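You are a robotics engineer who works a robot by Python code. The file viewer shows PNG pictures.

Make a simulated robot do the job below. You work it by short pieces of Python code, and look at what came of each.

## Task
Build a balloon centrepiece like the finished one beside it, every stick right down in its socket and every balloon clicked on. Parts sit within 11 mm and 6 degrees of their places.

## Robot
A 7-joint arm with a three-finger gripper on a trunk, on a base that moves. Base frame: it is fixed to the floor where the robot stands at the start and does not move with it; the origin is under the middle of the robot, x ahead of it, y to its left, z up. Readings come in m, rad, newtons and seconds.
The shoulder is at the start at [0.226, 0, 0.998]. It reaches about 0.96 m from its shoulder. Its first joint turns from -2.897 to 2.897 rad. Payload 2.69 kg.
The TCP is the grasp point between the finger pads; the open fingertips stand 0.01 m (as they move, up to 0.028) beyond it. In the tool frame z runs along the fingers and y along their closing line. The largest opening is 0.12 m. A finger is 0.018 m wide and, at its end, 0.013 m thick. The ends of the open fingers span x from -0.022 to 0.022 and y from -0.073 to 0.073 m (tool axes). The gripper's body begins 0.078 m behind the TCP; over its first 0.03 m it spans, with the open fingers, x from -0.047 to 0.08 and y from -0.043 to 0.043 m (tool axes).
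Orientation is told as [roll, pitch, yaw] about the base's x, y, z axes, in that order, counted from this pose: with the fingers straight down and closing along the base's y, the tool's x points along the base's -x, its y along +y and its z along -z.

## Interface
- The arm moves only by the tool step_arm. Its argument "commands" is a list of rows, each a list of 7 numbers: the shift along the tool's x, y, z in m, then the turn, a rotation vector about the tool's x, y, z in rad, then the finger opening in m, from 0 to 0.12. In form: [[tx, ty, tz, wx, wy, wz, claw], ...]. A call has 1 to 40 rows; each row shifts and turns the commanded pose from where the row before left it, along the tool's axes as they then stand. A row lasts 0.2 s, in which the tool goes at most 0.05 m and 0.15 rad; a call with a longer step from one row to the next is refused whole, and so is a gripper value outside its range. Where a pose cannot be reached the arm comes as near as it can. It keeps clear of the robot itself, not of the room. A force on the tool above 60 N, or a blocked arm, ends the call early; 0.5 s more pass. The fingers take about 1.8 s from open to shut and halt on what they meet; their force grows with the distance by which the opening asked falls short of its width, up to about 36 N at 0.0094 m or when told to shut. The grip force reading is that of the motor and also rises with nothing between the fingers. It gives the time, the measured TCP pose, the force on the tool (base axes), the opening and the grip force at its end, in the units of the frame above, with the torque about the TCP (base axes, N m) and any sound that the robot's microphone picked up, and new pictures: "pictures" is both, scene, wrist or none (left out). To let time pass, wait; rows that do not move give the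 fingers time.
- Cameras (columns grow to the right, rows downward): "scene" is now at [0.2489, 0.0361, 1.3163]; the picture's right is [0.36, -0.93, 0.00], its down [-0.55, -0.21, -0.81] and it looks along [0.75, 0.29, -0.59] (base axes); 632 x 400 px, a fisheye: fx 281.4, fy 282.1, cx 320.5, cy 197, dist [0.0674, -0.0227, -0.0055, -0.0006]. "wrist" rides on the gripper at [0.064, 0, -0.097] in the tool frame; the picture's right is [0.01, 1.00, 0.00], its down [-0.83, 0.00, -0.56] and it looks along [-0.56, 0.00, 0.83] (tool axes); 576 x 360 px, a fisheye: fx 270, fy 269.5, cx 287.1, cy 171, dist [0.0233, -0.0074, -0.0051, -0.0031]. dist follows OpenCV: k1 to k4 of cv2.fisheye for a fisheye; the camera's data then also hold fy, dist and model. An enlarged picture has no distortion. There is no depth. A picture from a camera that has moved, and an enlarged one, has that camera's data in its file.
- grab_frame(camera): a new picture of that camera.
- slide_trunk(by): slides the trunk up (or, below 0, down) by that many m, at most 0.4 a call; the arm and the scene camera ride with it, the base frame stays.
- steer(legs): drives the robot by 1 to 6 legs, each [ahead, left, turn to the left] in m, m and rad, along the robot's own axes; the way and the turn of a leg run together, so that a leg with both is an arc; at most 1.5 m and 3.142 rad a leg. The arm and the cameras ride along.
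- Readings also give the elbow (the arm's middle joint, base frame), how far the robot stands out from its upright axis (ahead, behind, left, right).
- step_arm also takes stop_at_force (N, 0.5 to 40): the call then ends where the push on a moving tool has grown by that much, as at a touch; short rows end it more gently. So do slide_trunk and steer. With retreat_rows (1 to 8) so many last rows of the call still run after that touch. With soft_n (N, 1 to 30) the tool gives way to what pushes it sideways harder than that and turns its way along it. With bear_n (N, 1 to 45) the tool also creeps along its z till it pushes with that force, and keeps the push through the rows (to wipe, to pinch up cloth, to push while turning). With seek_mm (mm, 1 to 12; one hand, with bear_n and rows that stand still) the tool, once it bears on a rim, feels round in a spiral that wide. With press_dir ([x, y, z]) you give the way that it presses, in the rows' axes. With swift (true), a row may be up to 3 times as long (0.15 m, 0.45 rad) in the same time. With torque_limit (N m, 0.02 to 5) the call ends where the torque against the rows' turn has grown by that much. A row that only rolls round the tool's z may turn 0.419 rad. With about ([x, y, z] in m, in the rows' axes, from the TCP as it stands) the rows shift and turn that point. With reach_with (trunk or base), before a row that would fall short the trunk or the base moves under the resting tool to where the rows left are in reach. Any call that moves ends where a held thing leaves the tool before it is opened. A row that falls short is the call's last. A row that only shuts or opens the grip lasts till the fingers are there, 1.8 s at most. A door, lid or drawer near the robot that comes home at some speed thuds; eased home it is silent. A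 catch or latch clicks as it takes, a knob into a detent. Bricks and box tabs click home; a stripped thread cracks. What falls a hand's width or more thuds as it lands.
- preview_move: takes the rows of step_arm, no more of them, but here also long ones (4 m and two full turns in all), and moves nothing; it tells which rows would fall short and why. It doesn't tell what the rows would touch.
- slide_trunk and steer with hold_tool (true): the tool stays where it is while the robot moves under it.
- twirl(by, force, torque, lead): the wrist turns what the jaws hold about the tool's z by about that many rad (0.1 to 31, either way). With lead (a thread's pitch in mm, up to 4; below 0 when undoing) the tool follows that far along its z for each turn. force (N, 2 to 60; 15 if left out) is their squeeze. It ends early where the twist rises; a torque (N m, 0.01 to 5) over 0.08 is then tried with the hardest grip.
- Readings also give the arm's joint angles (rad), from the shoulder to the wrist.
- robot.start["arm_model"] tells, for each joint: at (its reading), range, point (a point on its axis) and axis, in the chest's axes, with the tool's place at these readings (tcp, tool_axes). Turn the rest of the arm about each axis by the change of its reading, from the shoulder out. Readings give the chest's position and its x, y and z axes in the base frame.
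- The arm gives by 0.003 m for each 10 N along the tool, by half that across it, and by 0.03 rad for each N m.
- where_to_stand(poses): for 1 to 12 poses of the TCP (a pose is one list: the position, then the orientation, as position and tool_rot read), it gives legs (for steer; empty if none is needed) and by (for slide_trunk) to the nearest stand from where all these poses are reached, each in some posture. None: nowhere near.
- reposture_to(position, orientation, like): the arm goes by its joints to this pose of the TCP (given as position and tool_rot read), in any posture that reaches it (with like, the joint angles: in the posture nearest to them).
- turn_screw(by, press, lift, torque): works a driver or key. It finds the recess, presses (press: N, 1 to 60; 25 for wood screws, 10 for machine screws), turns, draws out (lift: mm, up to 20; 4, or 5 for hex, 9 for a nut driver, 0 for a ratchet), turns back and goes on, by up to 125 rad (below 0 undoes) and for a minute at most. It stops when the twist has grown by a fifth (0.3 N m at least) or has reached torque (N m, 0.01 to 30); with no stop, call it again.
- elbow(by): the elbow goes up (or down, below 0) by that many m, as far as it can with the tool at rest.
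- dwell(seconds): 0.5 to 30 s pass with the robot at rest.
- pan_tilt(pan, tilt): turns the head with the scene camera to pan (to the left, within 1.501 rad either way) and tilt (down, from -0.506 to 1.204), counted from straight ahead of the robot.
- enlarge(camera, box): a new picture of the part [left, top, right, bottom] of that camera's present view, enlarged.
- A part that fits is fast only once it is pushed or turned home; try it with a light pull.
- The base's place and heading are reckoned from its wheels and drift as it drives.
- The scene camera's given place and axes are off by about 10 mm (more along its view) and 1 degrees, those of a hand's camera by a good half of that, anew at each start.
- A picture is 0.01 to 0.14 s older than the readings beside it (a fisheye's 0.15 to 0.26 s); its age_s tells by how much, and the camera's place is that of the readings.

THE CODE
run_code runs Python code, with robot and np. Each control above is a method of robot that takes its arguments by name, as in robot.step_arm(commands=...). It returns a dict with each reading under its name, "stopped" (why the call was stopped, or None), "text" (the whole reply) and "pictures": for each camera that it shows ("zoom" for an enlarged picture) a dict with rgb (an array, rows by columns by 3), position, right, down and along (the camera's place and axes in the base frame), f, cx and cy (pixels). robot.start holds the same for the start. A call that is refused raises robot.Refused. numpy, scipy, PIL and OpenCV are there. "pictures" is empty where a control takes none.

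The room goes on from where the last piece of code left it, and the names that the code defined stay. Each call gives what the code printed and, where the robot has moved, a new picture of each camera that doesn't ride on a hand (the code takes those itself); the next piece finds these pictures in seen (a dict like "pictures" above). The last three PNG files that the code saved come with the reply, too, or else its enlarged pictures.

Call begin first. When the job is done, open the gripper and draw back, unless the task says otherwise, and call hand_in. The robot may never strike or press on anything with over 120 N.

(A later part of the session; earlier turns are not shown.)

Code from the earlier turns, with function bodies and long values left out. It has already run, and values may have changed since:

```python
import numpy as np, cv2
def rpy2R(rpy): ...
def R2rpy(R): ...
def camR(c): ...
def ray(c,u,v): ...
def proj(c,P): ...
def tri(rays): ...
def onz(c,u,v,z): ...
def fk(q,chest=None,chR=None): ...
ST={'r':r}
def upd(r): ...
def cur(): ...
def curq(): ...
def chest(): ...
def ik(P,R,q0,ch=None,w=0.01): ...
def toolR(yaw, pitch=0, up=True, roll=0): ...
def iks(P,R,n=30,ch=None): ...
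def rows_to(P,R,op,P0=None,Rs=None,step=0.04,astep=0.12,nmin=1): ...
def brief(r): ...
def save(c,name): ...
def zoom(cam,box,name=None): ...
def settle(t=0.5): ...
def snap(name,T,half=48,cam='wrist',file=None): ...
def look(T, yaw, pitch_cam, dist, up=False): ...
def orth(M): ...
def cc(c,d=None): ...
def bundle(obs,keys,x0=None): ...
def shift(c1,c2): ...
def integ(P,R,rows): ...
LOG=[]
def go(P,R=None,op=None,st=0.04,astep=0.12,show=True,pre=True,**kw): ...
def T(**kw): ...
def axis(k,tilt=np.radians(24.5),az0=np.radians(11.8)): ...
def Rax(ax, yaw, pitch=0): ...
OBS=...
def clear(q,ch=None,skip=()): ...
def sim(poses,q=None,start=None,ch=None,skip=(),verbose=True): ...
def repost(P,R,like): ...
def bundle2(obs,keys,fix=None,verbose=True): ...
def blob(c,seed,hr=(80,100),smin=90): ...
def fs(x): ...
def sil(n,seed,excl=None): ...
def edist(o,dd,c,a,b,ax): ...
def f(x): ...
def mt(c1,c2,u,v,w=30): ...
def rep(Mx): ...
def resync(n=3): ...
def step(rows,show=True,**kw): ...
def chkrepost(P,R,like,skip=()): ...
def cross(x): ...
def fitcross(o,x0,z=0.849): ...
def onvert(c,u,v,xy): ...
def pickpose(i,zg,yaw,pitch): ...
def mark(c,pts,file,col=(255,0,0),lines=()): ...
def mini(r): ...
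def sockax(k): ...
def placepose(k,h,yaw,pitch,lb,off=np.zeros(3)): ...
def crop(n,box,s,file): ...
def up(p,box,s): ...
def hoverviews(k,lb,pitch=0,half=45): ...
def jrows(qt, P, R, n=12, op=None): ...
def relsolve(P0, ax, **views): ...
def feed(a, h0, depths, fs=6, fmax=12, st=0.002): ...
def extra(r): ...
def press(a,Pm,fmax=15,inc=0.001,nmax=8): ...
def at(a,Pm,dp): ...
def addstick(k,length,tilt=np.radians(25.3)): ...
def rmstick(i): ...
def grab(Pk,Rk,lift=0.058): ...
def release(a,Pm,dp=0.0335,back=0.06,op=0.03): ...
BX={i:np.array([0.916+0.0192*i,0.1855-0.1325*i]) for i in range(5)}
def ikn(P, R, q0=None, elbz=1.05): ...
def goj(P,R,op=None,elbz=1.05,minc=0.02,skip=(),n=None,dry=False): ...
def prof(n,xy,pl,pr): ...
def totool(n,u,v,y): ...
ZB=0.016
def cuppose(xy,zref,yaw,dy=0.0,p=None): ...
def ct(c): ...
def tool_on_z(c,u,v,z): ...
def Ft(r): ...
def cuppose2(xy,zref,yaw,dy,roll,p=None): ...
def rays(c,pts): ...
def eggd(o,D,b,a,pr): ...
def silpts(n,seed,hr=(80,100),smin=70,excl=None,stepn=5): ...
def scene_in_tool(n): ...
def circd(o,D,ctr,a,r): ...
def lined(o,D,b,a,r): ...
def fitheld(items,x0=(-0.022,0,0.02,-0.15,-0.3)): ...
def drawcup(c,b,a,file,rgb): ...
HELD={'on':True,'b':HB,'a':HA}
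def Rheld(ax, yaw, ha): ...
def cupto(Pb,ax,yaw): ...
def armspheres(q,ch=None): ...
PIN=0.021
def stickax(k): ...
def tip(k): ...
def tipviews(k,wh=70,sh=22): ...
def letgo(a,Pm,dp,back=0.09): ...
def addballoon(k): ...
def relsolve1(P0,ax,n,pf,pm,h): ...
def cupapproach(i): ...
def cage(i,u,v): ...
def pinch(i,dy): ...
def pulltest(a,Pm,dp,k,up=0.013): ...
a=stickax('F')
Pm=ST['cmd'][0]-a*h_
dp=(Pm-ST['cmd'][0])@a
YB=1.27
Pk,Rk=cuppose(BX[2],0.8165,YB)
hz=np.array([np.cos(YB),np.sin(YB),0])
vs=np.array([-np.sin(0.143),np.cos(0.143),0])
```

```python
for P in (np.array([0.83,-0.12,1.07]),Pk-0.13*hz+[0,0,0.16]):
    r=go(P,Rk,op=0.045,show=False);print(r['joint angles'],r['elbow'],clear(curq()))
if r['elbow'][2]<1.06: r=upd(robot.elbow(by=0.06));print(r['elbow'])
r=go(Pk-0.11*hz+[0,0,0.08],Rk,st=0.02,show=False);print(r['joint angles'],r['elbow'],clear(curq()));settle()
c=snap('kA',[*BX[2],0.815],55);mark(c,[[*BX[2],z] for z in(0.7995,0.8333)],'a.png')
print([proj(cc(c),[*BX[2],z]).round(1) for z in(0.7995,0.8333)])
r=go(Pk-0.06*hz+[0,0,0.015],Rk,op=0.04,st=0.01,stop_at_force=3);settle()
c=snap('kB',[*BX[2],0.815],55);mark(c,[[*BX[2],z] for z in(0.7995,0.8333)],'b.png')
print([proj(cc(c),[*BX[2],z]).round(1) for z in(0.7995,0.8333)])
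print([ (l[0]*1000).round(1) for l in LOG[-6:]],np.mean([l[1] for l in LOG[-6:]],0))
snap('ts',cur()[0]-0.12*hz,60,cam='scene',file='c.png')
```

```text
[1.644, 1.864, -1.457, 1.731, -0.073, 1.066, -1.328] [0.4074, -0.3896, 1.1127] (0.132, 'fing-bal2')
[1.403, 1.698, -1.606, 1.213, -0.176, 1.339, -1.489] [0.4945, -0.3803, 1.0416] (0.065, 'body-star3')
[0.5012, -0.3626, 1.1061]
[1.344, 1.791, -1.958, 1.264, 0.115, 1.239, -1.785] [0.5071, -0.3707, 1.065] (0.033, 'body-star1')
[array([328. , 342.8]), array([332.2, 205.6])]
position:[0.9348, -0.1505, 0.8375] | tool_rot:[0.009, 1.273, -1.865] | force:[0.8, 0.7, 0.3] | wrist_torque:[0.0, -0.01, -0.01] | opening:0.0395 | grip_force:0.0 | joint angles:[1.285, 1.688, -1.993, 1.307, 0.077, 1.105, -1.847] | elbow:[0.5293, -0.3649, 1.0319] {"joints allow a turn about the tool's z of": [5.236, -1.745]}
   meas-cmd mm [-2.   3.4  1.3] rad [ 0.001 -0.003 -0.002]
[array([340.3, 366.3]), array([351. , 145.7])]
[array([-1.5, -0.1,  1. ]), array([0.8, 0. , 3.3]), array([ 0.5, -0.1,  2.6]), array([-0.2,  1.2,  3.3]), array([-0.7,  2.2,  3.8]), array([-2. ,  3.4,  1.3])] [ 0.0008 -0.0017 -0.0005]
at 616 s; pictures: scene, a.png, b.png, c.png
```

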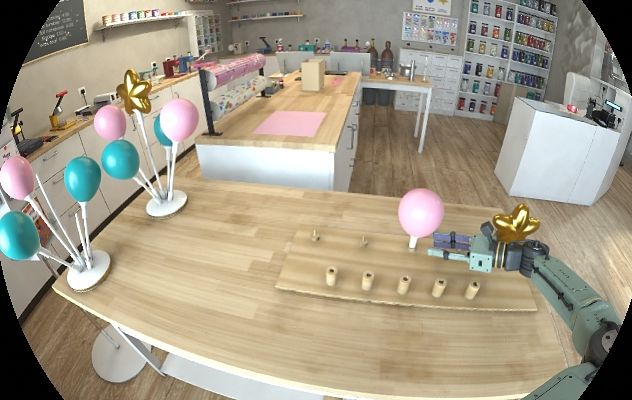

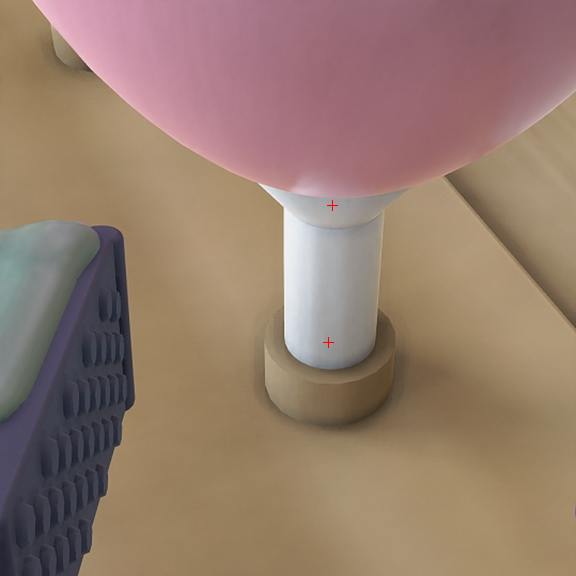

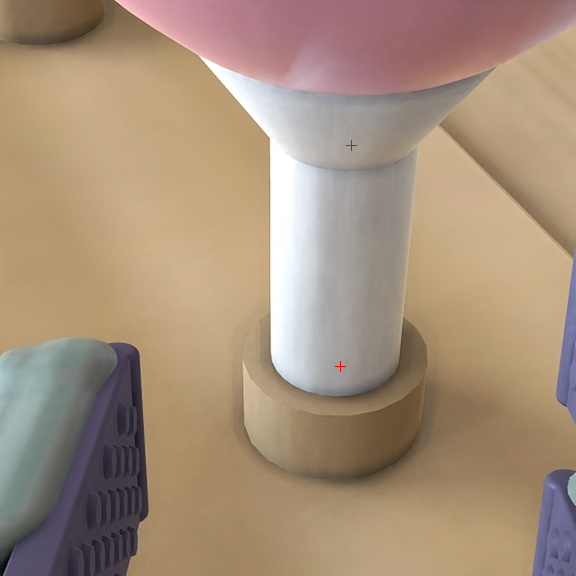

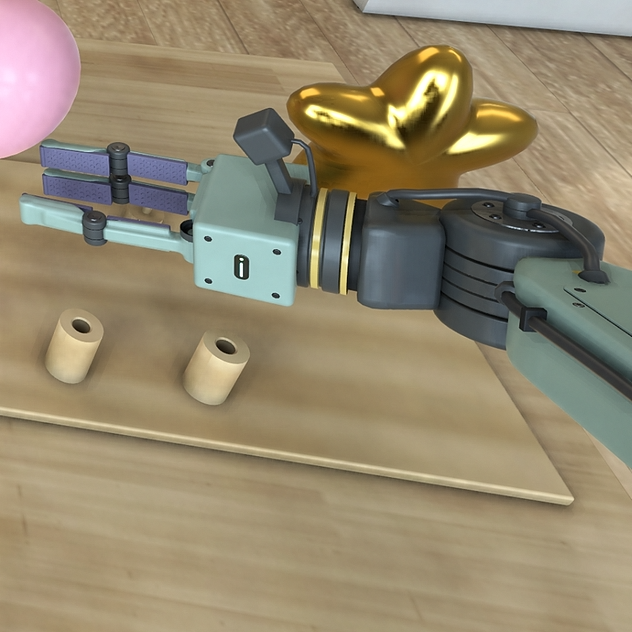

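```python
p1=onz(cc('kA'),330,339,0.7995);p2=onz(cc('kB'),335.5,361,0.7995);print(p1,p2,BX[2])
resync(4)
BX[2]=(p1[:2]+p2[:2]+BX[2])/3
cupapproach(2)
```

```text
[ 0.9598 -0.0811  0.7995] [ 0.9588 -0.0807  0.7995] [ 0.9591 -0.082 ]
ok F [-0.2, 0.0, -0.6] T [-0.03, 0.03, 0.01] P [0.9434, -0.1286, 0.8244] op 0.0395 grip 0.2 {}
ok F [0.6, 0.2, 0.1] T [0.02, 0.01, -0.02] P [0.9532, -0.0964, 0.8213] op 0.0395 grip 0.1 {}
tool-frame target pixel of cup bottom [350.1 364.5]
at 620 s; pictures: scene, a.png
```

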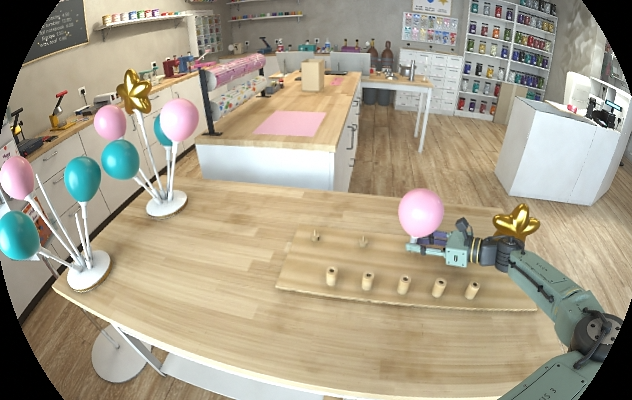

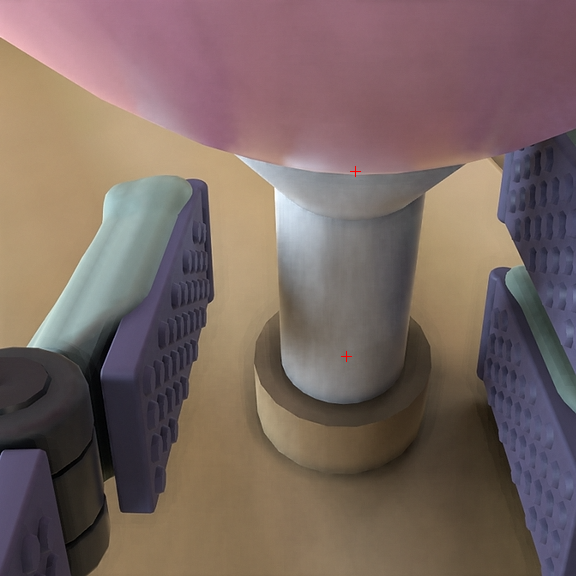

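```python
dy=cage(2,339.5,365)
```

```text
y -0.0015323090868804802
(array([ 0.5, -0.5,  0.3]), array([ 0.03,  0.  , -0.02])) 0.0222 0.0
0.821 (array([-0.7, -0. , -0. ]), array([-0.03,  0.02, -0.02])) 0.0222 0.2 [0.9562, -0.0962, 0.8256]
0.824 (array([-0.1, -1.1,  0.1]), array([0.03, 0.  , 0.02])) 0.023 0.6 [0.9566, -0.0987, 0.8291]
0.8275 (array([-0. , -0.4,  0.4]), array([0., 0., 0.])) 0.023 0.4 [0.9564, -0.0979, 0.8317]
at 626 s; pictures: scene, a.png, b.png
```

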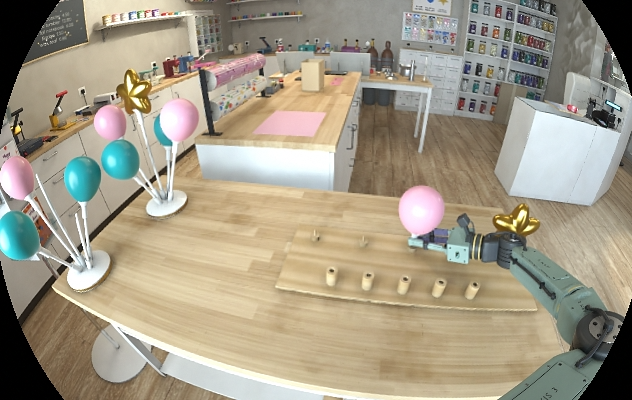

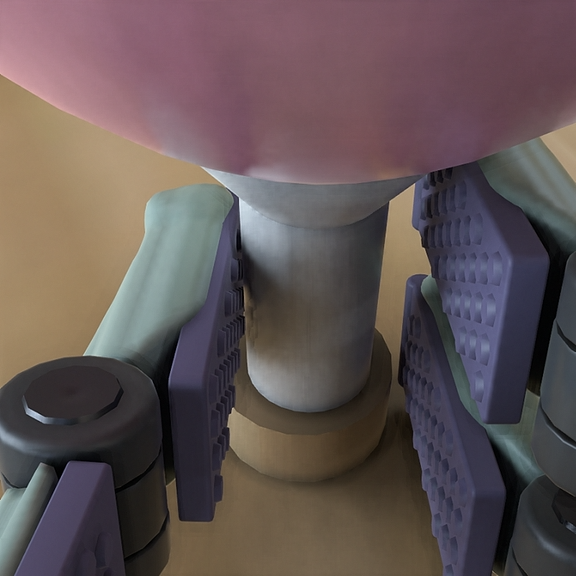

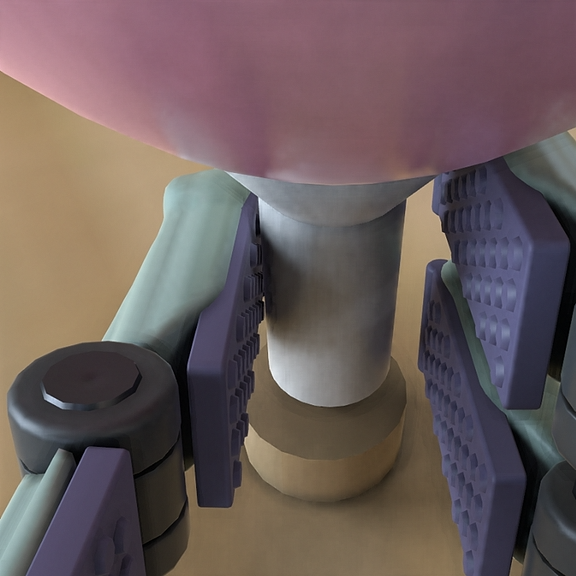

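```python
pinch(2,dy)
del OBS['bal2'];HELD.update(on=True)
P,R=ST['cmd']
r=go(P+[-0.03,0.02,0.07],st=0.02,show=False);mini(r)
r=go(P+[-0.09,0.10,0.15],st=0.03,show=False);mini(r);print(r['joint angles'],r['elbow'])
goj([0.72,0.30,1.0],toolR(1.85,0.3,roll=0.15),elbz=1.08);r=settle();print(r['opening'],r['grip_force'])
P,R=cur()
snap('gW',P+ZB*R[:,2],80,file='a.png')
snap('gS',P+[0,0,0.06],55,cam='scene',file='b.png')
```

```text
(array([-0.4, -2.5, -0.6]), array([ 0.03, -0.06,  0.06])) 0.0217 20.5 
0.006 None (array([ 0.4, -2.2, -0.9]), array([ 0.05, -0.03,  0.05])) 0.0217 20.0
0.014 None (array([-0.4,  1. , -0.2]), array([ 0.03, -0.02, -0.01])) 0.0217 20.0
0.035 None (array([ 0. , -0.3,  0.5]), array([ 0.04, -0.02, -0.01])) 0.0217 19.9
ok F [0.1, 0.4, 0.2] T [-0.02, -0.01, -0.02] P [0.9261, -0.0772, 0.9379] op 0.0217 grip 20.2 {}
ok F [0.6, -1.0, -0.7] T [-0.03, 0.02, 0.01] P [0.8656, 0.003, 1.0138] op 0.0217 grip 20.1 {}
[1.428, 1.936, -1.62, 1.848, 0.052, 0.771, -1.367] [0.4777, -0.362, 1.1249]
goj [ 0.84  1.87 -1.58  1.97 -0.08  0.61 -1.2 ] err 0.0000 elbow [ 0.64 -0.25  1.1 ] (0.144, 'fing-stk0_2') 14 every row is in reach
   now [0.84, 1.932, -1.627, 1.972, 0.056, 0.618, -1.314] [0.632, -0.2403, 1.1243] None
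0.0217 20.3
at 642 s; pictures: scene, a.png, b.png
```

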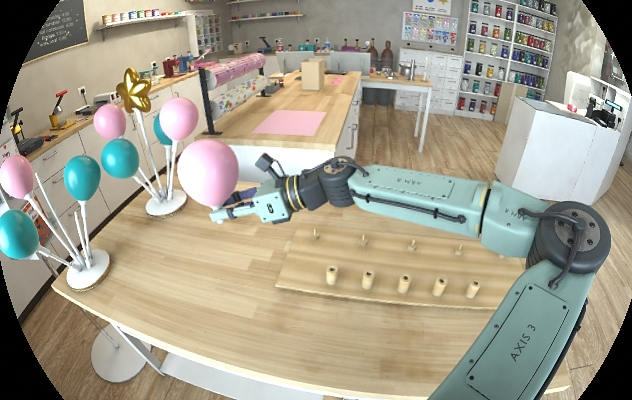

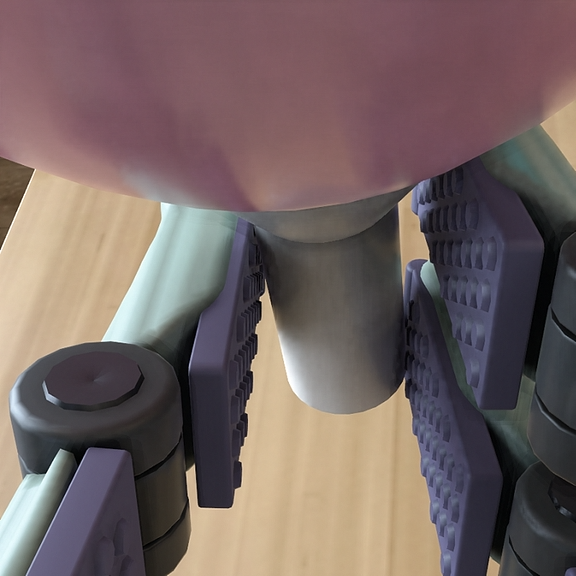

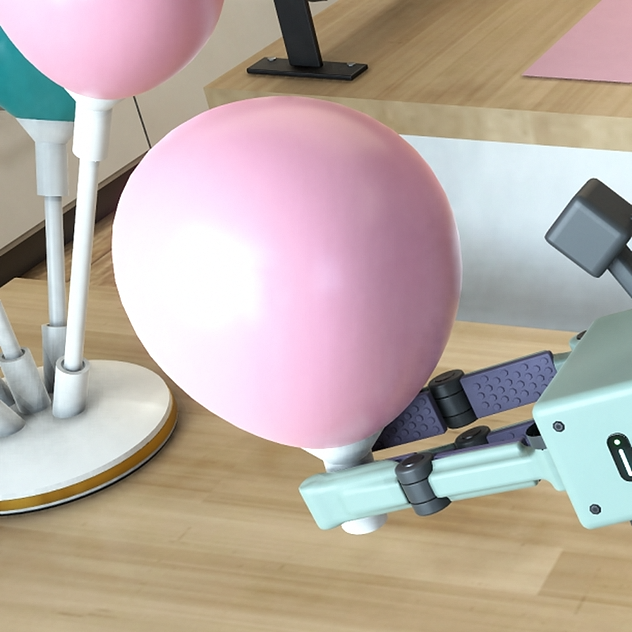

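```python
W_=ct('gW');S_=scene_in_tool('gS')
items=[('side',W_,[(270,290),(287,372),(398,230),(403,335)],2e-4),('bot',W_,[(300,399),(318,410),(345,414),(375,407),(396,390)],2e-4),('top',W_,[(292,241),(320,243),(355,236)],3e-4),
('egg',S_,[(112,252),(131,175),(192,118),(277,96),(365,113),(431,172),(461,270),(445,345),(147,352),(198,403),(255,436)],8e-4),('bot',S_,[(345,530),(363,534),(384,525)],1.5e-3)]
b1_,a1_=fitheld(items[:3]);b2_,a2_=fitheld(items)
HB=(b1_+b2_)/2;HA=a1_*0.35+a2_*0.65;HA/=np.linalg.norm(HA);HELD.update(b=HB,a=HA)
a=stickax('R')
for yw in (1.7,2.0,2.2):
    print(yw)
    Pe,Re=cupto(tip('R')+a*0.005,a,yw);hz=np.array([np.cos(yw),np.sin(yw),0])
    path=[(Pe-0.12*hz+[0,0,0.03],Re),(Pe+a*0.025,Re),(Pe,Re),cupto(tip('R')-a*PIN,a,yw)]
    qs=ikn(*path[0])[0]
    sim(path[1:],q=qs,start=path[0],skip=('myR',));print(qs,clear(qs))
```

```text
cup bottom [-0.0221  0.002   0.027 ] axis [ 0.9554 -0.1281 -0.266 ] lean deg [ -7.4 -15.4] res mm [0.02, 0.01, 0.03]
cup bottom [-0.0183  0.0018  0.0224] axis [ 0.9405 -0.1435 -0.308 ] lean deg [ -8.3 -17.9] res mm [0.33, 0.04, 0.1, 0.8, 0.48]
1.7
q [ 0.02  1.53 -1.47  1.85 -0.17 -0.27 -1.28] elb [0.7  0.03 0.99] clear (0.108, 'upper-stk1_2') err 0.0000 jump 0.10
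q [-0.01  1.47 -1.48  1.82 -0.21 -0.26 -1.3 ] elb [0.7  0.04 0.97] clear (0.093, 'upper-stk1_2') err 0.0000 jump 0.06
q [-0.04  1.41 -1.48  1.79 -0.26 -0.25 -1.32] elb [0.69 0.05 0.94] clear (0.077, 'upper-stk0_2') err 0.0000 jump 0.07
[ 0.3252  1.5496 -1.4611  2.1324 -0.1332 -0.2468 -1.2624] (0.116, 'upper-stk2_2')
2.0
q [ 0.    1.55 -1.47  1.62  0.1   0.24 -1.63] elb [0.7  0.03 0.99] clear (0.111, 'upper-stk1_2') err 0.0000 jump 0.09
q [-0.03  1.5  -1.48  1.59  0.08  0.25 -1.66] elb [0.7  0.04 0.98] clear (0.101, 'upper-stk0_2') err 0.0000 jump 0.05
q [-0.06  1.45 -1.48  1.56  0.06  0.26 -1.7 ] elb [0.69 0.05 0.96] clear (0.086, 'upper-stk0_2') err 0.0000 jump 0.05
[ 0.279   1.5643 -1.4673  1.7894  0.1129  0.3503 -1.5944] (0.12, 'upper-stk2_2')
2.2
q [-0.06  1.61 -1.51  1.41  0.11  0.58 -1.66] elb [0.7  0.06 1.01] clear (0.126, 'held-myC_18') err 0.0000 jump 0.08
q [-0.09  1.57 -1.52  1.38  0.1   0.59 -1.69] elb [0.69 0.07 1.  ] clear (0.113, 'held-myC_18') err 0.0000 jump 0.04
q [-0.13  1.53 -1.53  1.34  0.09  0.6  -1.72] elb [0.69 0.08 0.98] clear (0.102, 'held-myC_17') err 0.0000 jump 0.04
[ 0.1593  1.6201 -1.5052  1.4833  0.113   0.7333 -1.6284] (0.132, 'fore-stk0_2')
at 642 s; pictures: none, as the robot has not moved
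```

```python
yw=2.15
Pe,Re=cupto(tip('R')+a*0.005,a,yw);hz=np.array([np.cos(yw),np.sin(yw),0])
goj(Pe-0.12*hz+[0,0,0.04],Re,elbz=1.08)
r=go(Pe+a*0.022,Re,st=0.02,show=False);mini(r);print(r['joint angles'],r['elbow'],clear(curq(),skip=('myR',)))
print([ (l[0]*1000).round(1) for l in LOG[-6:]],np.mean([l[1] for l in LOG[-6:]],0));resync(4)
r=go(Pe,Re,st=0.005,stop_at_force=2);settle()
tipviews('R',60,20)
```

```text
goj [ 0.2   1.65 -1.51  1.56  0.17  0.64 -1.64] err 0.0000 elbow [ 0.71 -0.04  1.03] (0.144, 'fore-stk0_2') 8 every row is in reach
   now [0.202, 1.621, -1.466, 1.571, 0.087, 0.635, -1.566] [0.7122, -0.0387, 1.0118] None
ok F [0.2, -0.1, 0.0] T [-0.02, 0.0, 0.01] P [0.5745, 0.6038, 1.0571] op 0.0217 grip 20.3 {}
[-0.038, 1.56, -1.477, 1.484, 0.031, 0.489, -1.597] [0.6979, 0.0446, 0.9989] (0.12, 'upper-stk0_2')
[array([ 0.3, -1.2,  0.2]), array([ 0.7, -1.1,  0.2]), array([ 0.2, -0.9, -3.9]), array([-0.9, -1.4, -2.3]), array([ 0.2, -2.4, -2.2]), array([-1.3, -2.7, -0.8])] [-0.0029  0.0032  0.0011]
position:[0.5738, 0.6142, 1.0397] | tool_rot:[2.897, 1.461, 1.903] | force:[0.3, 0.4, 0.4] | wrist_torque:[0.03, -0.02, -0.03] | opening:0.0217 | grip_force:20.1 | joint angles:[-0.068, 1.524, -1.487, 1.45, 0.021, 0.496, -1.628] | elbow:[0.6954, 0.0597, 0.9902] {"joints allow a turn about the tool's z of": [5.411, -2.094]}
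   meas-cmd mm [-0.4 -1.6  1.7] rad [-0.004  0.004 -0.   ]
wrist pred tip [349. 276.] shoulder [364. 374.] cup [335. 239.]
scene pred tip [396. 343.] shoulder [413. 397.] cup [389. 327.]
at 648 s; pictures: scene, a.png, b.png, c.png
```

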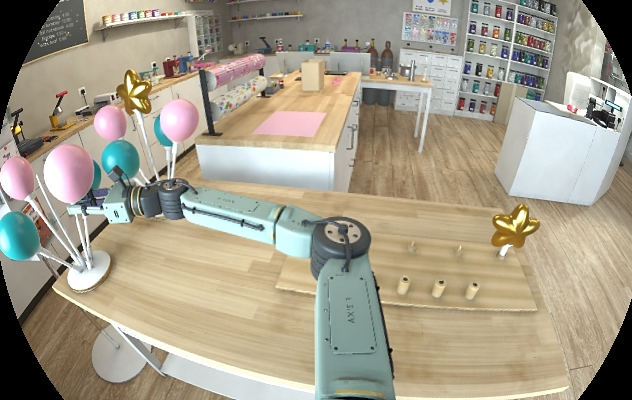

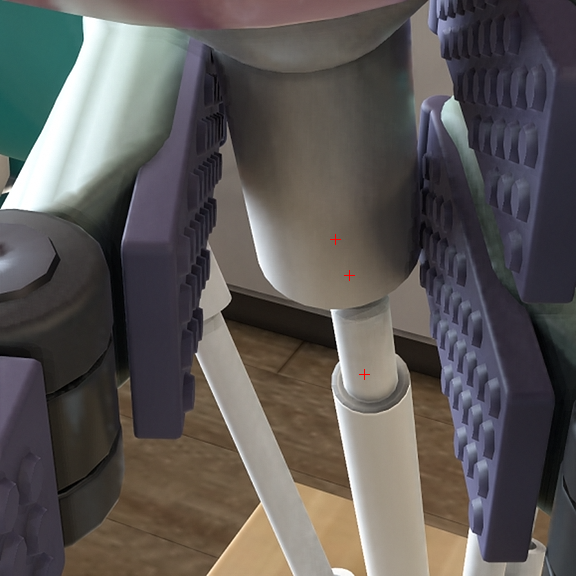

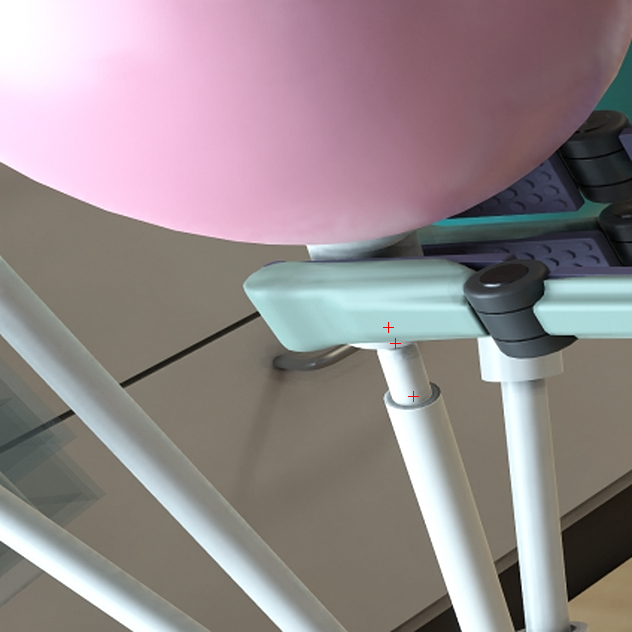

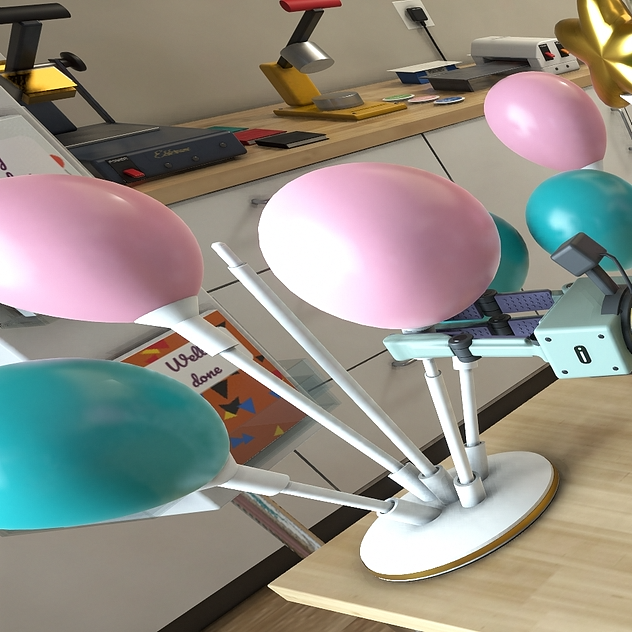

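```python
h_,lat=relsolve1(tip('R')-a*PIN,a,'hw',(338,245),(371,381),0.027)
assert np.linalg.norm(lat)<0.0035
go(ST['cmd'][0]-lat,show=False);Pm=ST['cmd'][0]-a*h_
dm=feed(a,h_,[-0.018,-0.013,-0.008,-0.004],fs=3,fmax=4,st=0.001)
P,R=cur();snap('t',P+R@HELD['b'],70,file='a.png')
if dm>-0.009:
    press(a,Pm,9,inc=0.0012,nmax=12)
    press(a,Pm,5.5,inc=0.001,nmax=6)
dp=(Pm-ST['cmd'][0])@a
```

```text
lateral tool mm [ 0.1 -1.6  1. ]
aim -18.0 got -21.0  Fax -0.0 Flat(tool) [-0.2 -0.3 -0.5] T [ 0.01 -0.01  0.01]  
aim -13.0 got -15.9  Fax 0.0 Flat(tool) [0.2 0.2 0.6] T [-0.03 -0.03  0.03]  
aim -8.0 got -11.7  Fax 0.4 Flat(tool) [-0. -0. -0.] T [0.04 0.01 0.04]  
aim -4.0 got -6.7  Fax 0.2 Flat(tool) [-0.  -0.  -0.1] T [0.05 0.01 0.02]  
cmd -2.8 got -6.0 Fax 0.0 Flat [ 0.  -0.1  0.2]   
cmd -1.6 got -4.9 Fax 0.2 Flat [-0.  -0.3  0. ]   
cmd -0.4 got -2.7 Fax 0.1 Flat [ 0.  -0.1  0.2]   
cmd 0.8 got -1.6 Fax -0.0 Flat [-0.2 -0.  -0.5]   
cmd 2.0 got -1.6 Fax -0.1 Flat [0.  0.1 0.1]   
cmd 3.2 got 0.1 Fax 1.7 Flat [0.2 0.3 0.4]  {'heard': 'snap'} 
cmd 4.2 got 0.2 Fax 3.2 Flat [0.2 0.3 0.5]   
cmd 5.2 got 0.3 Fax 4.8 Flat [-0.   0.4 -0.3]   
cmd 6.2 got 0.4 Fax 6.6 Flat [0.1 0.4 0.1]
at 665 s; pictures: scene, a.png
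```

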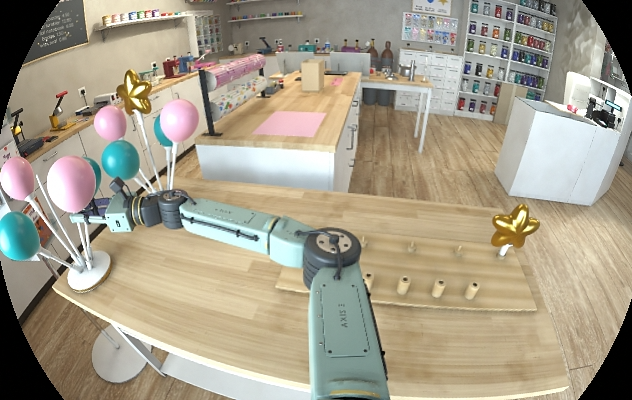

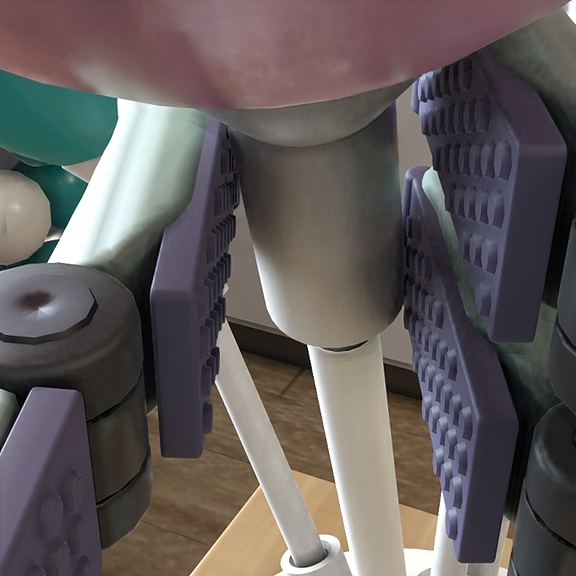

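```python
pulltest(a,Pm,dp,'R')
```

```text
cmd -9.8 got -12.5 Fax 0.1  
cmd 3.2 got -0.2 Fax 2.0  
cmd 6.2 got 0.0 Fax 6.8
at 671 s; pictures: scene, a.png, b.png
```

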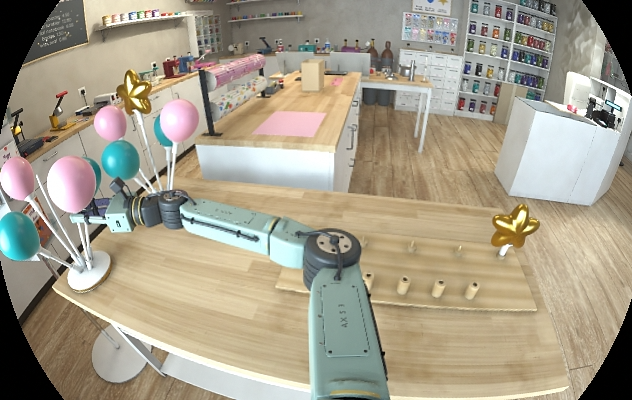

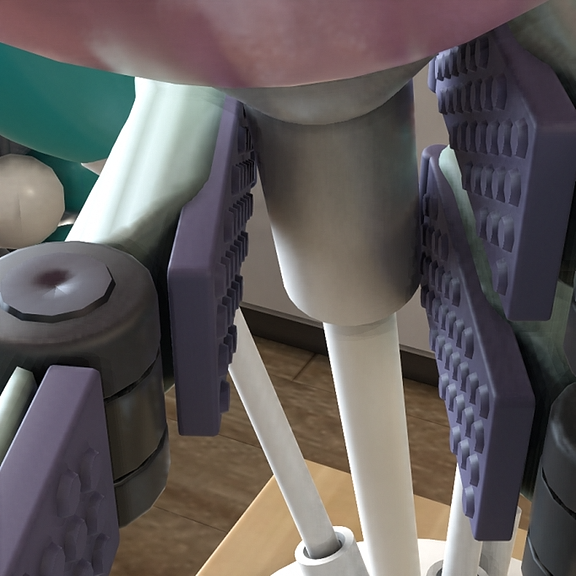

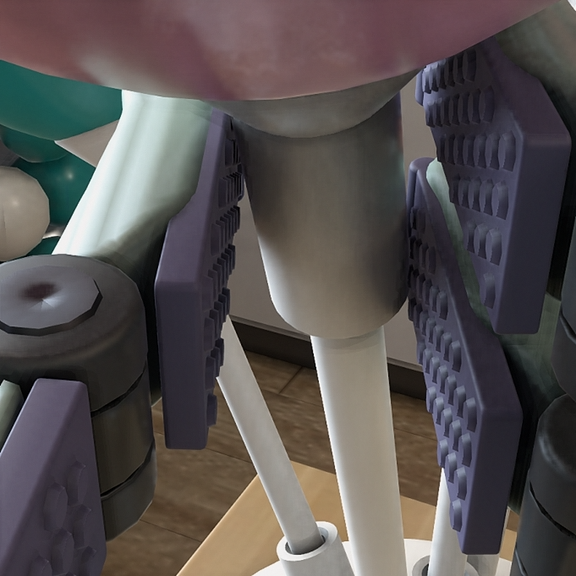

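```python
letgo(a,Pm,dp-0.003,back=0.10);addballoon('R')
goj([0.74,0.22,1.08],toolR(1.7,0.25),elbz=1.1)
r=upd(robot.steer(legs=[[0.042,0.166,0]]));print(r['text'])
ST['cmd']=cur()
r=upd(robot.pan_tilt(pan=0.9,tilt=0.35))
c=snap('cs',tip('C')-[0,0,0.02],22,cam='scene');mark(c,[tip('C'),tip('C')-[0,0,PIN]],'a.png');print(proj(cc(c),tip('C')),proj(cc(c),tip('C')-[0,0,PIN]))
```

```text
cmd 3.2 got -0.2 Fax 0.9  
ok F [0.02, 0.01, 0.43] T [0.06, -0.03, 0.01] P [0.5733, 0.6275, 1.0139] op 0.04 grip 0.1 {}
ok F [0.4, -0.6, 0.3] T [0.02, -0.01, 0.0] P [0.5886, 0.6061, 0.9984] op 0.04 grip 0.0 {}
ok F [-0.6, 0.5, 0.2] T [-0.01, -0.01, -0.01] P [0.6271, 0.5543, 0.9712] op 0.04 grip 0.0 {}
goj [ 1.11  1.88 -1.39  2.02 -0.08  0.66 -1.21] err 0.0000 elbow [ 0.57 -0.31  1.12] (0.06, 'fore-stk0_2') 12 every row is in reach
   now [1.112, 1.934, -1.426, 2.023, 0.024, 0.66, -1.299] [0.5677, -0.3075, 1.1342] None
time: 681.0
position: [0.7583, 0.3875, 1.0826]
tool_rot: [0.002, 1.323, -1.439]
force: [0.3, 0.1, -0.3]
wrist_torque: [0.0, -0.01, -0.01]
opening: 0.04
grip_force: 0.1
joint angles: [1.112, 1.934, -1.426, 2.021, 0.024, 0.663, -1.299]
elbow: [0.5858, -0.1365, 1.1393]
trunk travel left (down, up): [-0.582, 0.031]
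robot x, y, heading: [0.1467, 0.0869, 0.137]
stands out: [0.698, 0.306, 0.306, 0.359]
chest position: [0.2715, 0.1069, 1.0069]
chest axes: [[0.9906, 0.1367, 0.0002], [-0.1367, 0.9906, 0.0002], [-0.0002, -0.0002, 1.0]]
head pan, tilt: [0.201, 0.599]
[331.777  260.5375] [337.588  332.6754]
at 682 s; pictures: scene, a.png
```

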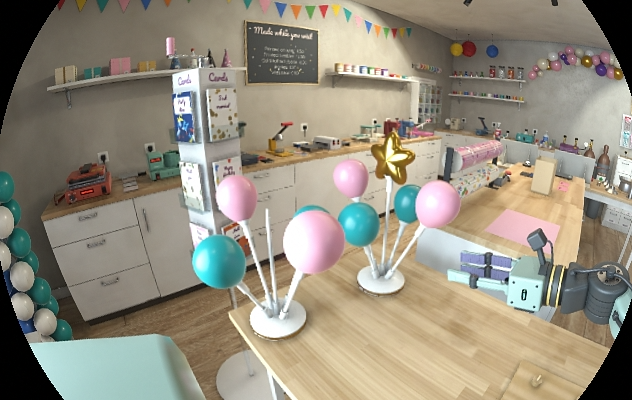

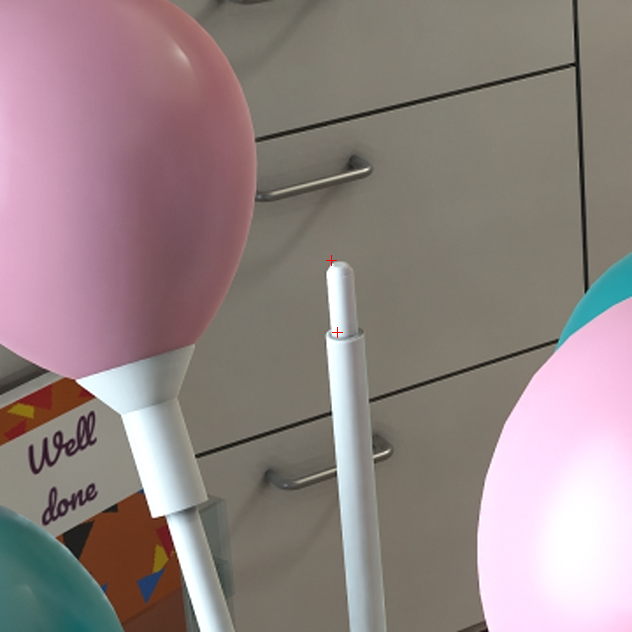

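```python
tC=tip('C')
R1=toolR(1.74,0.0)
goj([0.92,0.43,1.21],R1,op=0.08,elbz=1.12);settle()
c=snap('mE',[0.9,0.745,1.19],70,file='c.png')
goj([0.62,0.50,1.25],toolR(1.8,0.25),op=0.05,elbz=1.15)
R2=toolR(1.8,0.25);P2=tC+[0,0,0.115]-0.055*np.array([np.cos(1.8),np.sin(1.8),0])
sim([(P2,R2)])
r=go(P2,R2,st=0.025,show=False);print(r['joint angles'],r['elbow']);settle()
c=snap('c2',tC-[0,0,0.01],45);mark(c,[tC,tC-[0,0,PIN]],'b.png');print(proj(cc(c),tC),proj(cc(c),tC-[0,0,PIN]))
R3=toolR(1.0,0.0);P3=tC+[0,0,0.10]-0.08*np.array([np.cos(1.0),np.sin(1.0),0])
sim([(P3,R3)])
```

```text
goj [ 0.65  1.85 -1.39  1.24  0.04  0.99 -1.26] err 0.0000 elbow [ 0.69 -0.02  1.11] (0.116, 'fing-mR') 9 every row is in reach
   now [0.642, 1.88, -1.412, 1.208, 0.073, 1.004, -1.267] [0.6847, -0.0137, 1.1137] None
goj [ 0.88  2.11 -1.    1.96 -0.23  0.59 -0.61] err 0.0000 elbow [ 0.61 -0.06  1.2 ] (0.117, 'fing-mR') 9 every row is in reach
   now [0.798, 1.991, -0.948, 1.963, -0.504, 0.635, -0.389] [0.6414, -0.0536, 1.1632] None
q [ 0.19  2.16 -1.26  1.72 -0.98  0.42  0.05] elb [0.66 0.14 1.21] clear (0.051, 'body-BR') err 0.0000 jump 0.16
[0.112, 2.0, -1.147, 1.712, -1.258, 0.574, 0.197] [0.692, 0.1594, 1.1618]
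[343.4165 246.5209] [340.6949 326.8984]
q [-0.21  2.16 -1.27  2.04 -2.49  1.47  1.6 ] elb [0.63 0.25 1.21] clear (0.043, 'body-BR') err 0.0001 jump 0.38
at 690 s; pictures: scene, c.png, b.png
```

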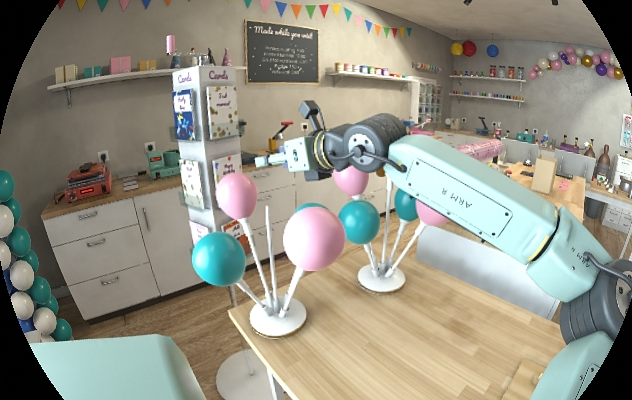

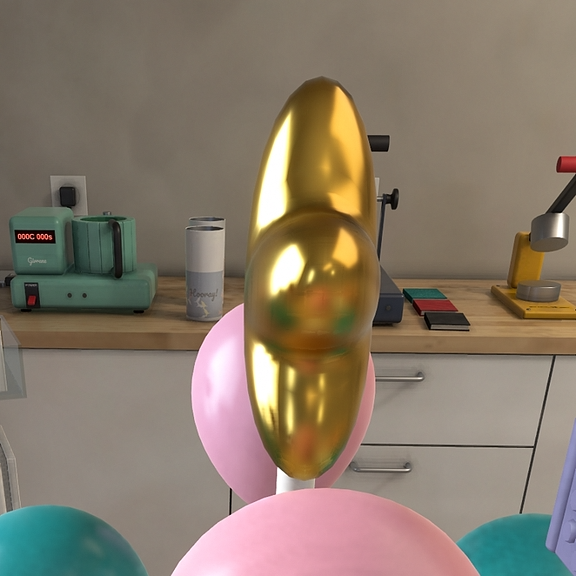

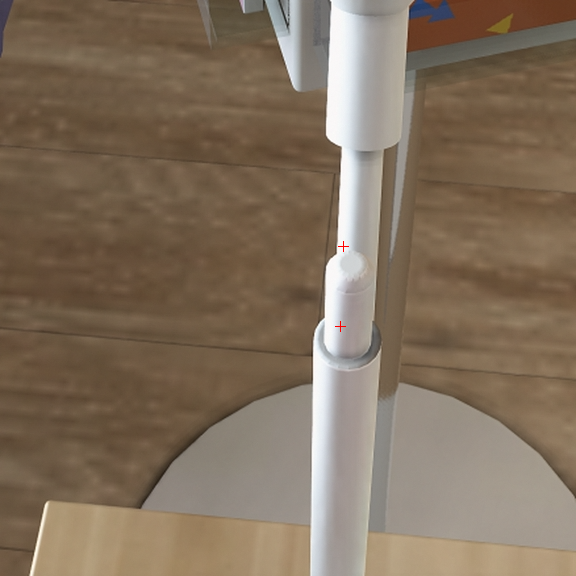

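```python
R3=toolR(2.4,0.15);P3=tC+[0,0,0.105]-0.07*np.array([np.cos(2.4),np.sin(2.4),0])
sim([(P3,R3)])
r=go(P3,R3,st=0.025,show=False);print(r['joint angles'],r['elbow'],clear(curq()));settle()
c=snap('c3',tC-[0,0,0.01],45);mark(c,[tC,tC-[0,0,PIN]],'b.png');print(proj(cc(c),tC),proj(cc(c),tC-[0,0,PIN]))
```

```text
q [-0.24  1.63 -0.85  1.14 -0.81  1.21 -0.75] elb [0.69 0.28 1.04] clear (0.05, 'body-BR') err 0.0000 jump 0.21
[-0.243, 1.627, -0.855, 1.138, -0.803, 1.21, -0.768] [0.6948, 0.2763, 1.04] (0.07, 'fing-BR')
[342.8639 237.7688] [340.4096 332.7029]
at 693 s; pictures: scene, b.png
```

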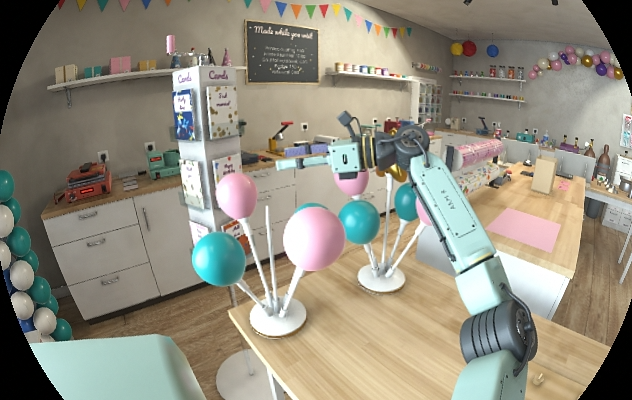

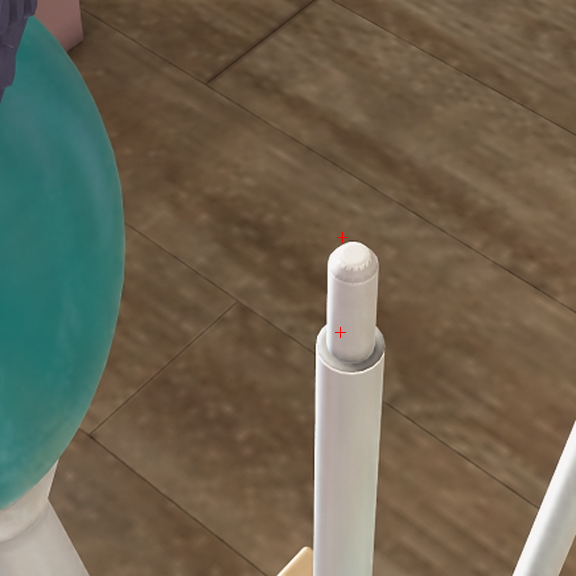

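```python
print(T(c2=(347,344),c3=(350,347)),T(c2=(350,266),c3=(354,256)))
print(T(c2=(347,344),c3=(350,347),cs=(345,334)),T(c2=(350,266),c3=(354,256),cs=(340,264)))
SHC=T(c2=(347,344),c3=(350,347),cs=(345,334))[0];TPC=T(c2=(350,266),c3=(354,256),cs=(340,264))[0]
go([0.66,0.55,1.26],toolR(2.0,0.2),show=False)
goj([0.80,0.28,1.10],toolR(1.2,0.25),elbz=1.1)
goj([0.88,0.05,1.05],toolR(-0.2,0.3),elbz=1.1)
YS=0.143-np.pi/2;PS_=0.45
Rs=toolR(YS,PS_);hz=np.array([np.cos(YS),np.sin(YS),0])
Cs=np.array([*BX[4],0.895])
goj(Cs-0.16*hz+[0,0,0.06],Rs,op=0.09,elbz=1.1,dry=True)
```

```text
(array([0.5411, 0.7625, 1.0931]), [0.0007, 0.0007]) (array([0.541 , 0.7628, 1.1134]), [0.0007, 0.0007])
(array([0.5419, 0.761 , 1.0961]), [0.0011, 0.0008, 0.0004]) (array([0.542 , 0.7611, 1.1164]), [0.0011, 0.0008, 0.0004])
goj [ 1.51  1.97 -1.27  2.21 -0.18  0.38 -0.94] err 0.0000 elbow [ 0.47 -0.19  1.15] (0.114, 'fing-BR') 14 every row is in reach
   now [1.176, 1.326, -0.916, 2.201, -1.302, 0.913, -0.056] [0.5725, -0.1742, 0.9284] None
goj [ 1.55  1.93 -1.26  2.43 -2.38  1.25  1.55] err 0.0000 elbow [ 0.46 -0.2   1.13] (0.082, 'upper-table') 18 every row is in reach
   now [1.454, 1.676, -1.183, 2.431, -2.442, 1.421, 1.349] [0.4907, -0.2148, 1.0484] None
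Traceback (most recent call last):
  File "code143", line 11, in <module>
    goj(Cs-0.16*hz+[0,0,0.06],Rs,op=0.09,elbz=1.1,dry=True)
    ~~~^^^^^^^^^^^^^^^^^^^^^^^^^^^^^^^^^^^^^^^^^^^^^^^^^^^^
  File "code74", line 15, in goj
    rows=jrows(qt,P,R,n,op);t=robot.preview_move(commands=rows)['text']
                              ~~~~~~~~~~~~~~~~~~^^^^^^^^^^^^^^^
Refused: the rows must be a list of 1 to 40 entries
at 702 s; pictures: scene
```

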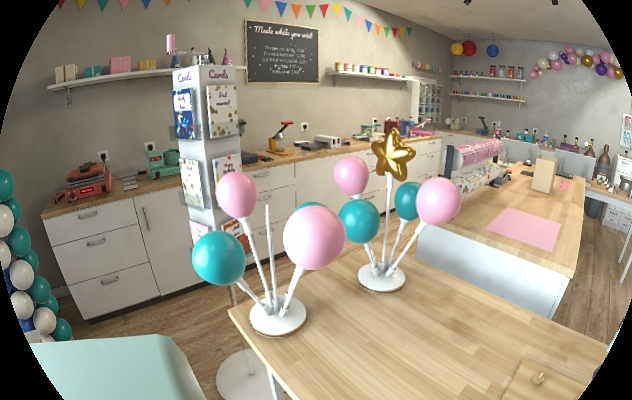

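```python
r=upd(robot.pan_tilt(pan=-0.35,tilt=0.6))
r=upd(robot.elbow(by=0.08));print(r['joint angles'],r['elbow'],extra(r))
Pv=Cs-0.15*hz+[0,0,0.05]
Pg=Cs-0.004*Rs[:,2]
pth=[(np.array([0.95,-0.12,1.03]),toolR(-0.8,0.4)),(Pv,Rs),(Pg-0.09*Rs[:,2],Rs),(Pg,Rs),(Pg+[0,0,0.05],Rs)]
sim(pth,skip=('star',))
```

```text
[1.538, 1.913, -1.258, 2.429, -2.395, 1.257, 1.545] [0.4586, -0.2046, 1.1261] 
q [ 1.38  1.95 -1.48  1.97 -2.36  1.52  1.62] elb [ 0.51 -0.18  1.13] clear (0.188, 'body-stk1_2') err 0.0000 jump 0.10
q [ 1.04  1.81 -1.71  1.43 -2.38  1.84  1.83] elb [ 0.62 -0.13  1.08] clear (0.142, 'fing-table') err 0.0000 jump 0.12
q [ 1.07  1.79 -1.74  1.31 -2.41  1.7   1.75] elb [ 0.61 -0.14  1.07] clear (0.133, 'fing-table') err 0.0000 jump 0.07
q [ 1.08  1.71 -1.8   1.1  -2.47  1.5   1.68] elb [ 0.61 -0.15  1.04] clear (0.094, 'fing-table') err 0.0000 jump 0.08
q [ 1.08  1.78 -1.76  1.09 -2.42  1.52  1.62] elb [ 0.61 -0.14  1.06] clear (0.119, 'fing-table') err 0.0000 jump 0.03
at 705 s; pictures: scene
```

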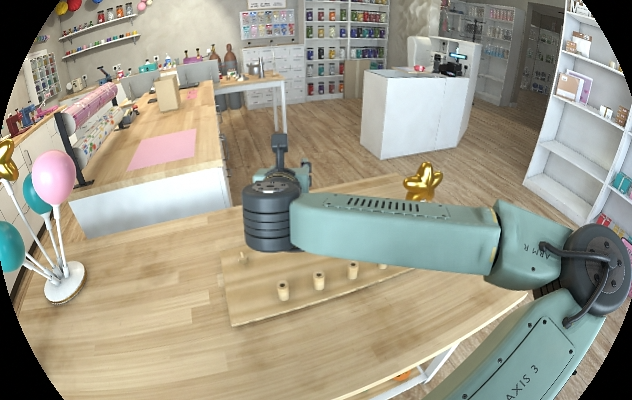

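```python
for P,R in pth[:2]: r=go(P,R,op=0.09,show=False);print(r['joint angles'],r['elbow'],clear(curq()))
settle()
c=snap('sE',[*BX[4],0.885],115);mark(c,[[*BX[4],z] for z in(0.7995,0.8333,0.895,0.965)],'a.png');print([proj(cc(c),[*BX[4],z]).round(0) for z in(0.7995,0.8333,0.895,0.965)])
c=snap('sH',[*BX[4],0.885],38,cam='scene');mark(c,[[*BX[4],z] for z in(0.7995,0.8333,0.895,0.965)],'b.png')
# star outline from the front view, laid on its plane
nS=np.array([np.cos(0.143),np.sin(0.143),0])
for p in [(313,117),(138,262),(476,262),(230,442),(365,444),(308,333)]:
    o,dd=ray(cc('sA'),*p);X=o+dd*((np.array([*BX[4],0])-o)@nS)/(dd@nS);print(p,round((X-[*BX[4],0])@vs,4),round(X[2]-0.7995,4))
```

```text
[1.361, 1.89, -1.442, 1.969, -2.396, 1.559, 1.576] [0.5182, -0.1862, 1.1119] (0.183, 'fing-star1')
[1.019, 1.84, -1.752, 1.422, -2.339, 1.824, 1.847] [0.6154, -0.1284, 1.0836] (0.076, 'fing-star1')
[array([297., 330.]), array([300., 285.]), array([306., 172.]), array([318., -45.])]
(313, 117) 0.0004 0.172
(138, 262) 0.0741 0.1165
(476, 262) -0.0735 0.1184
(230, 442) 0.0357 0.0267
(365, 444) -0.0342 0.0267
(308, 333) -0.0019 0.0855
at 708 s; pictures: scene, a.png, b.png
```

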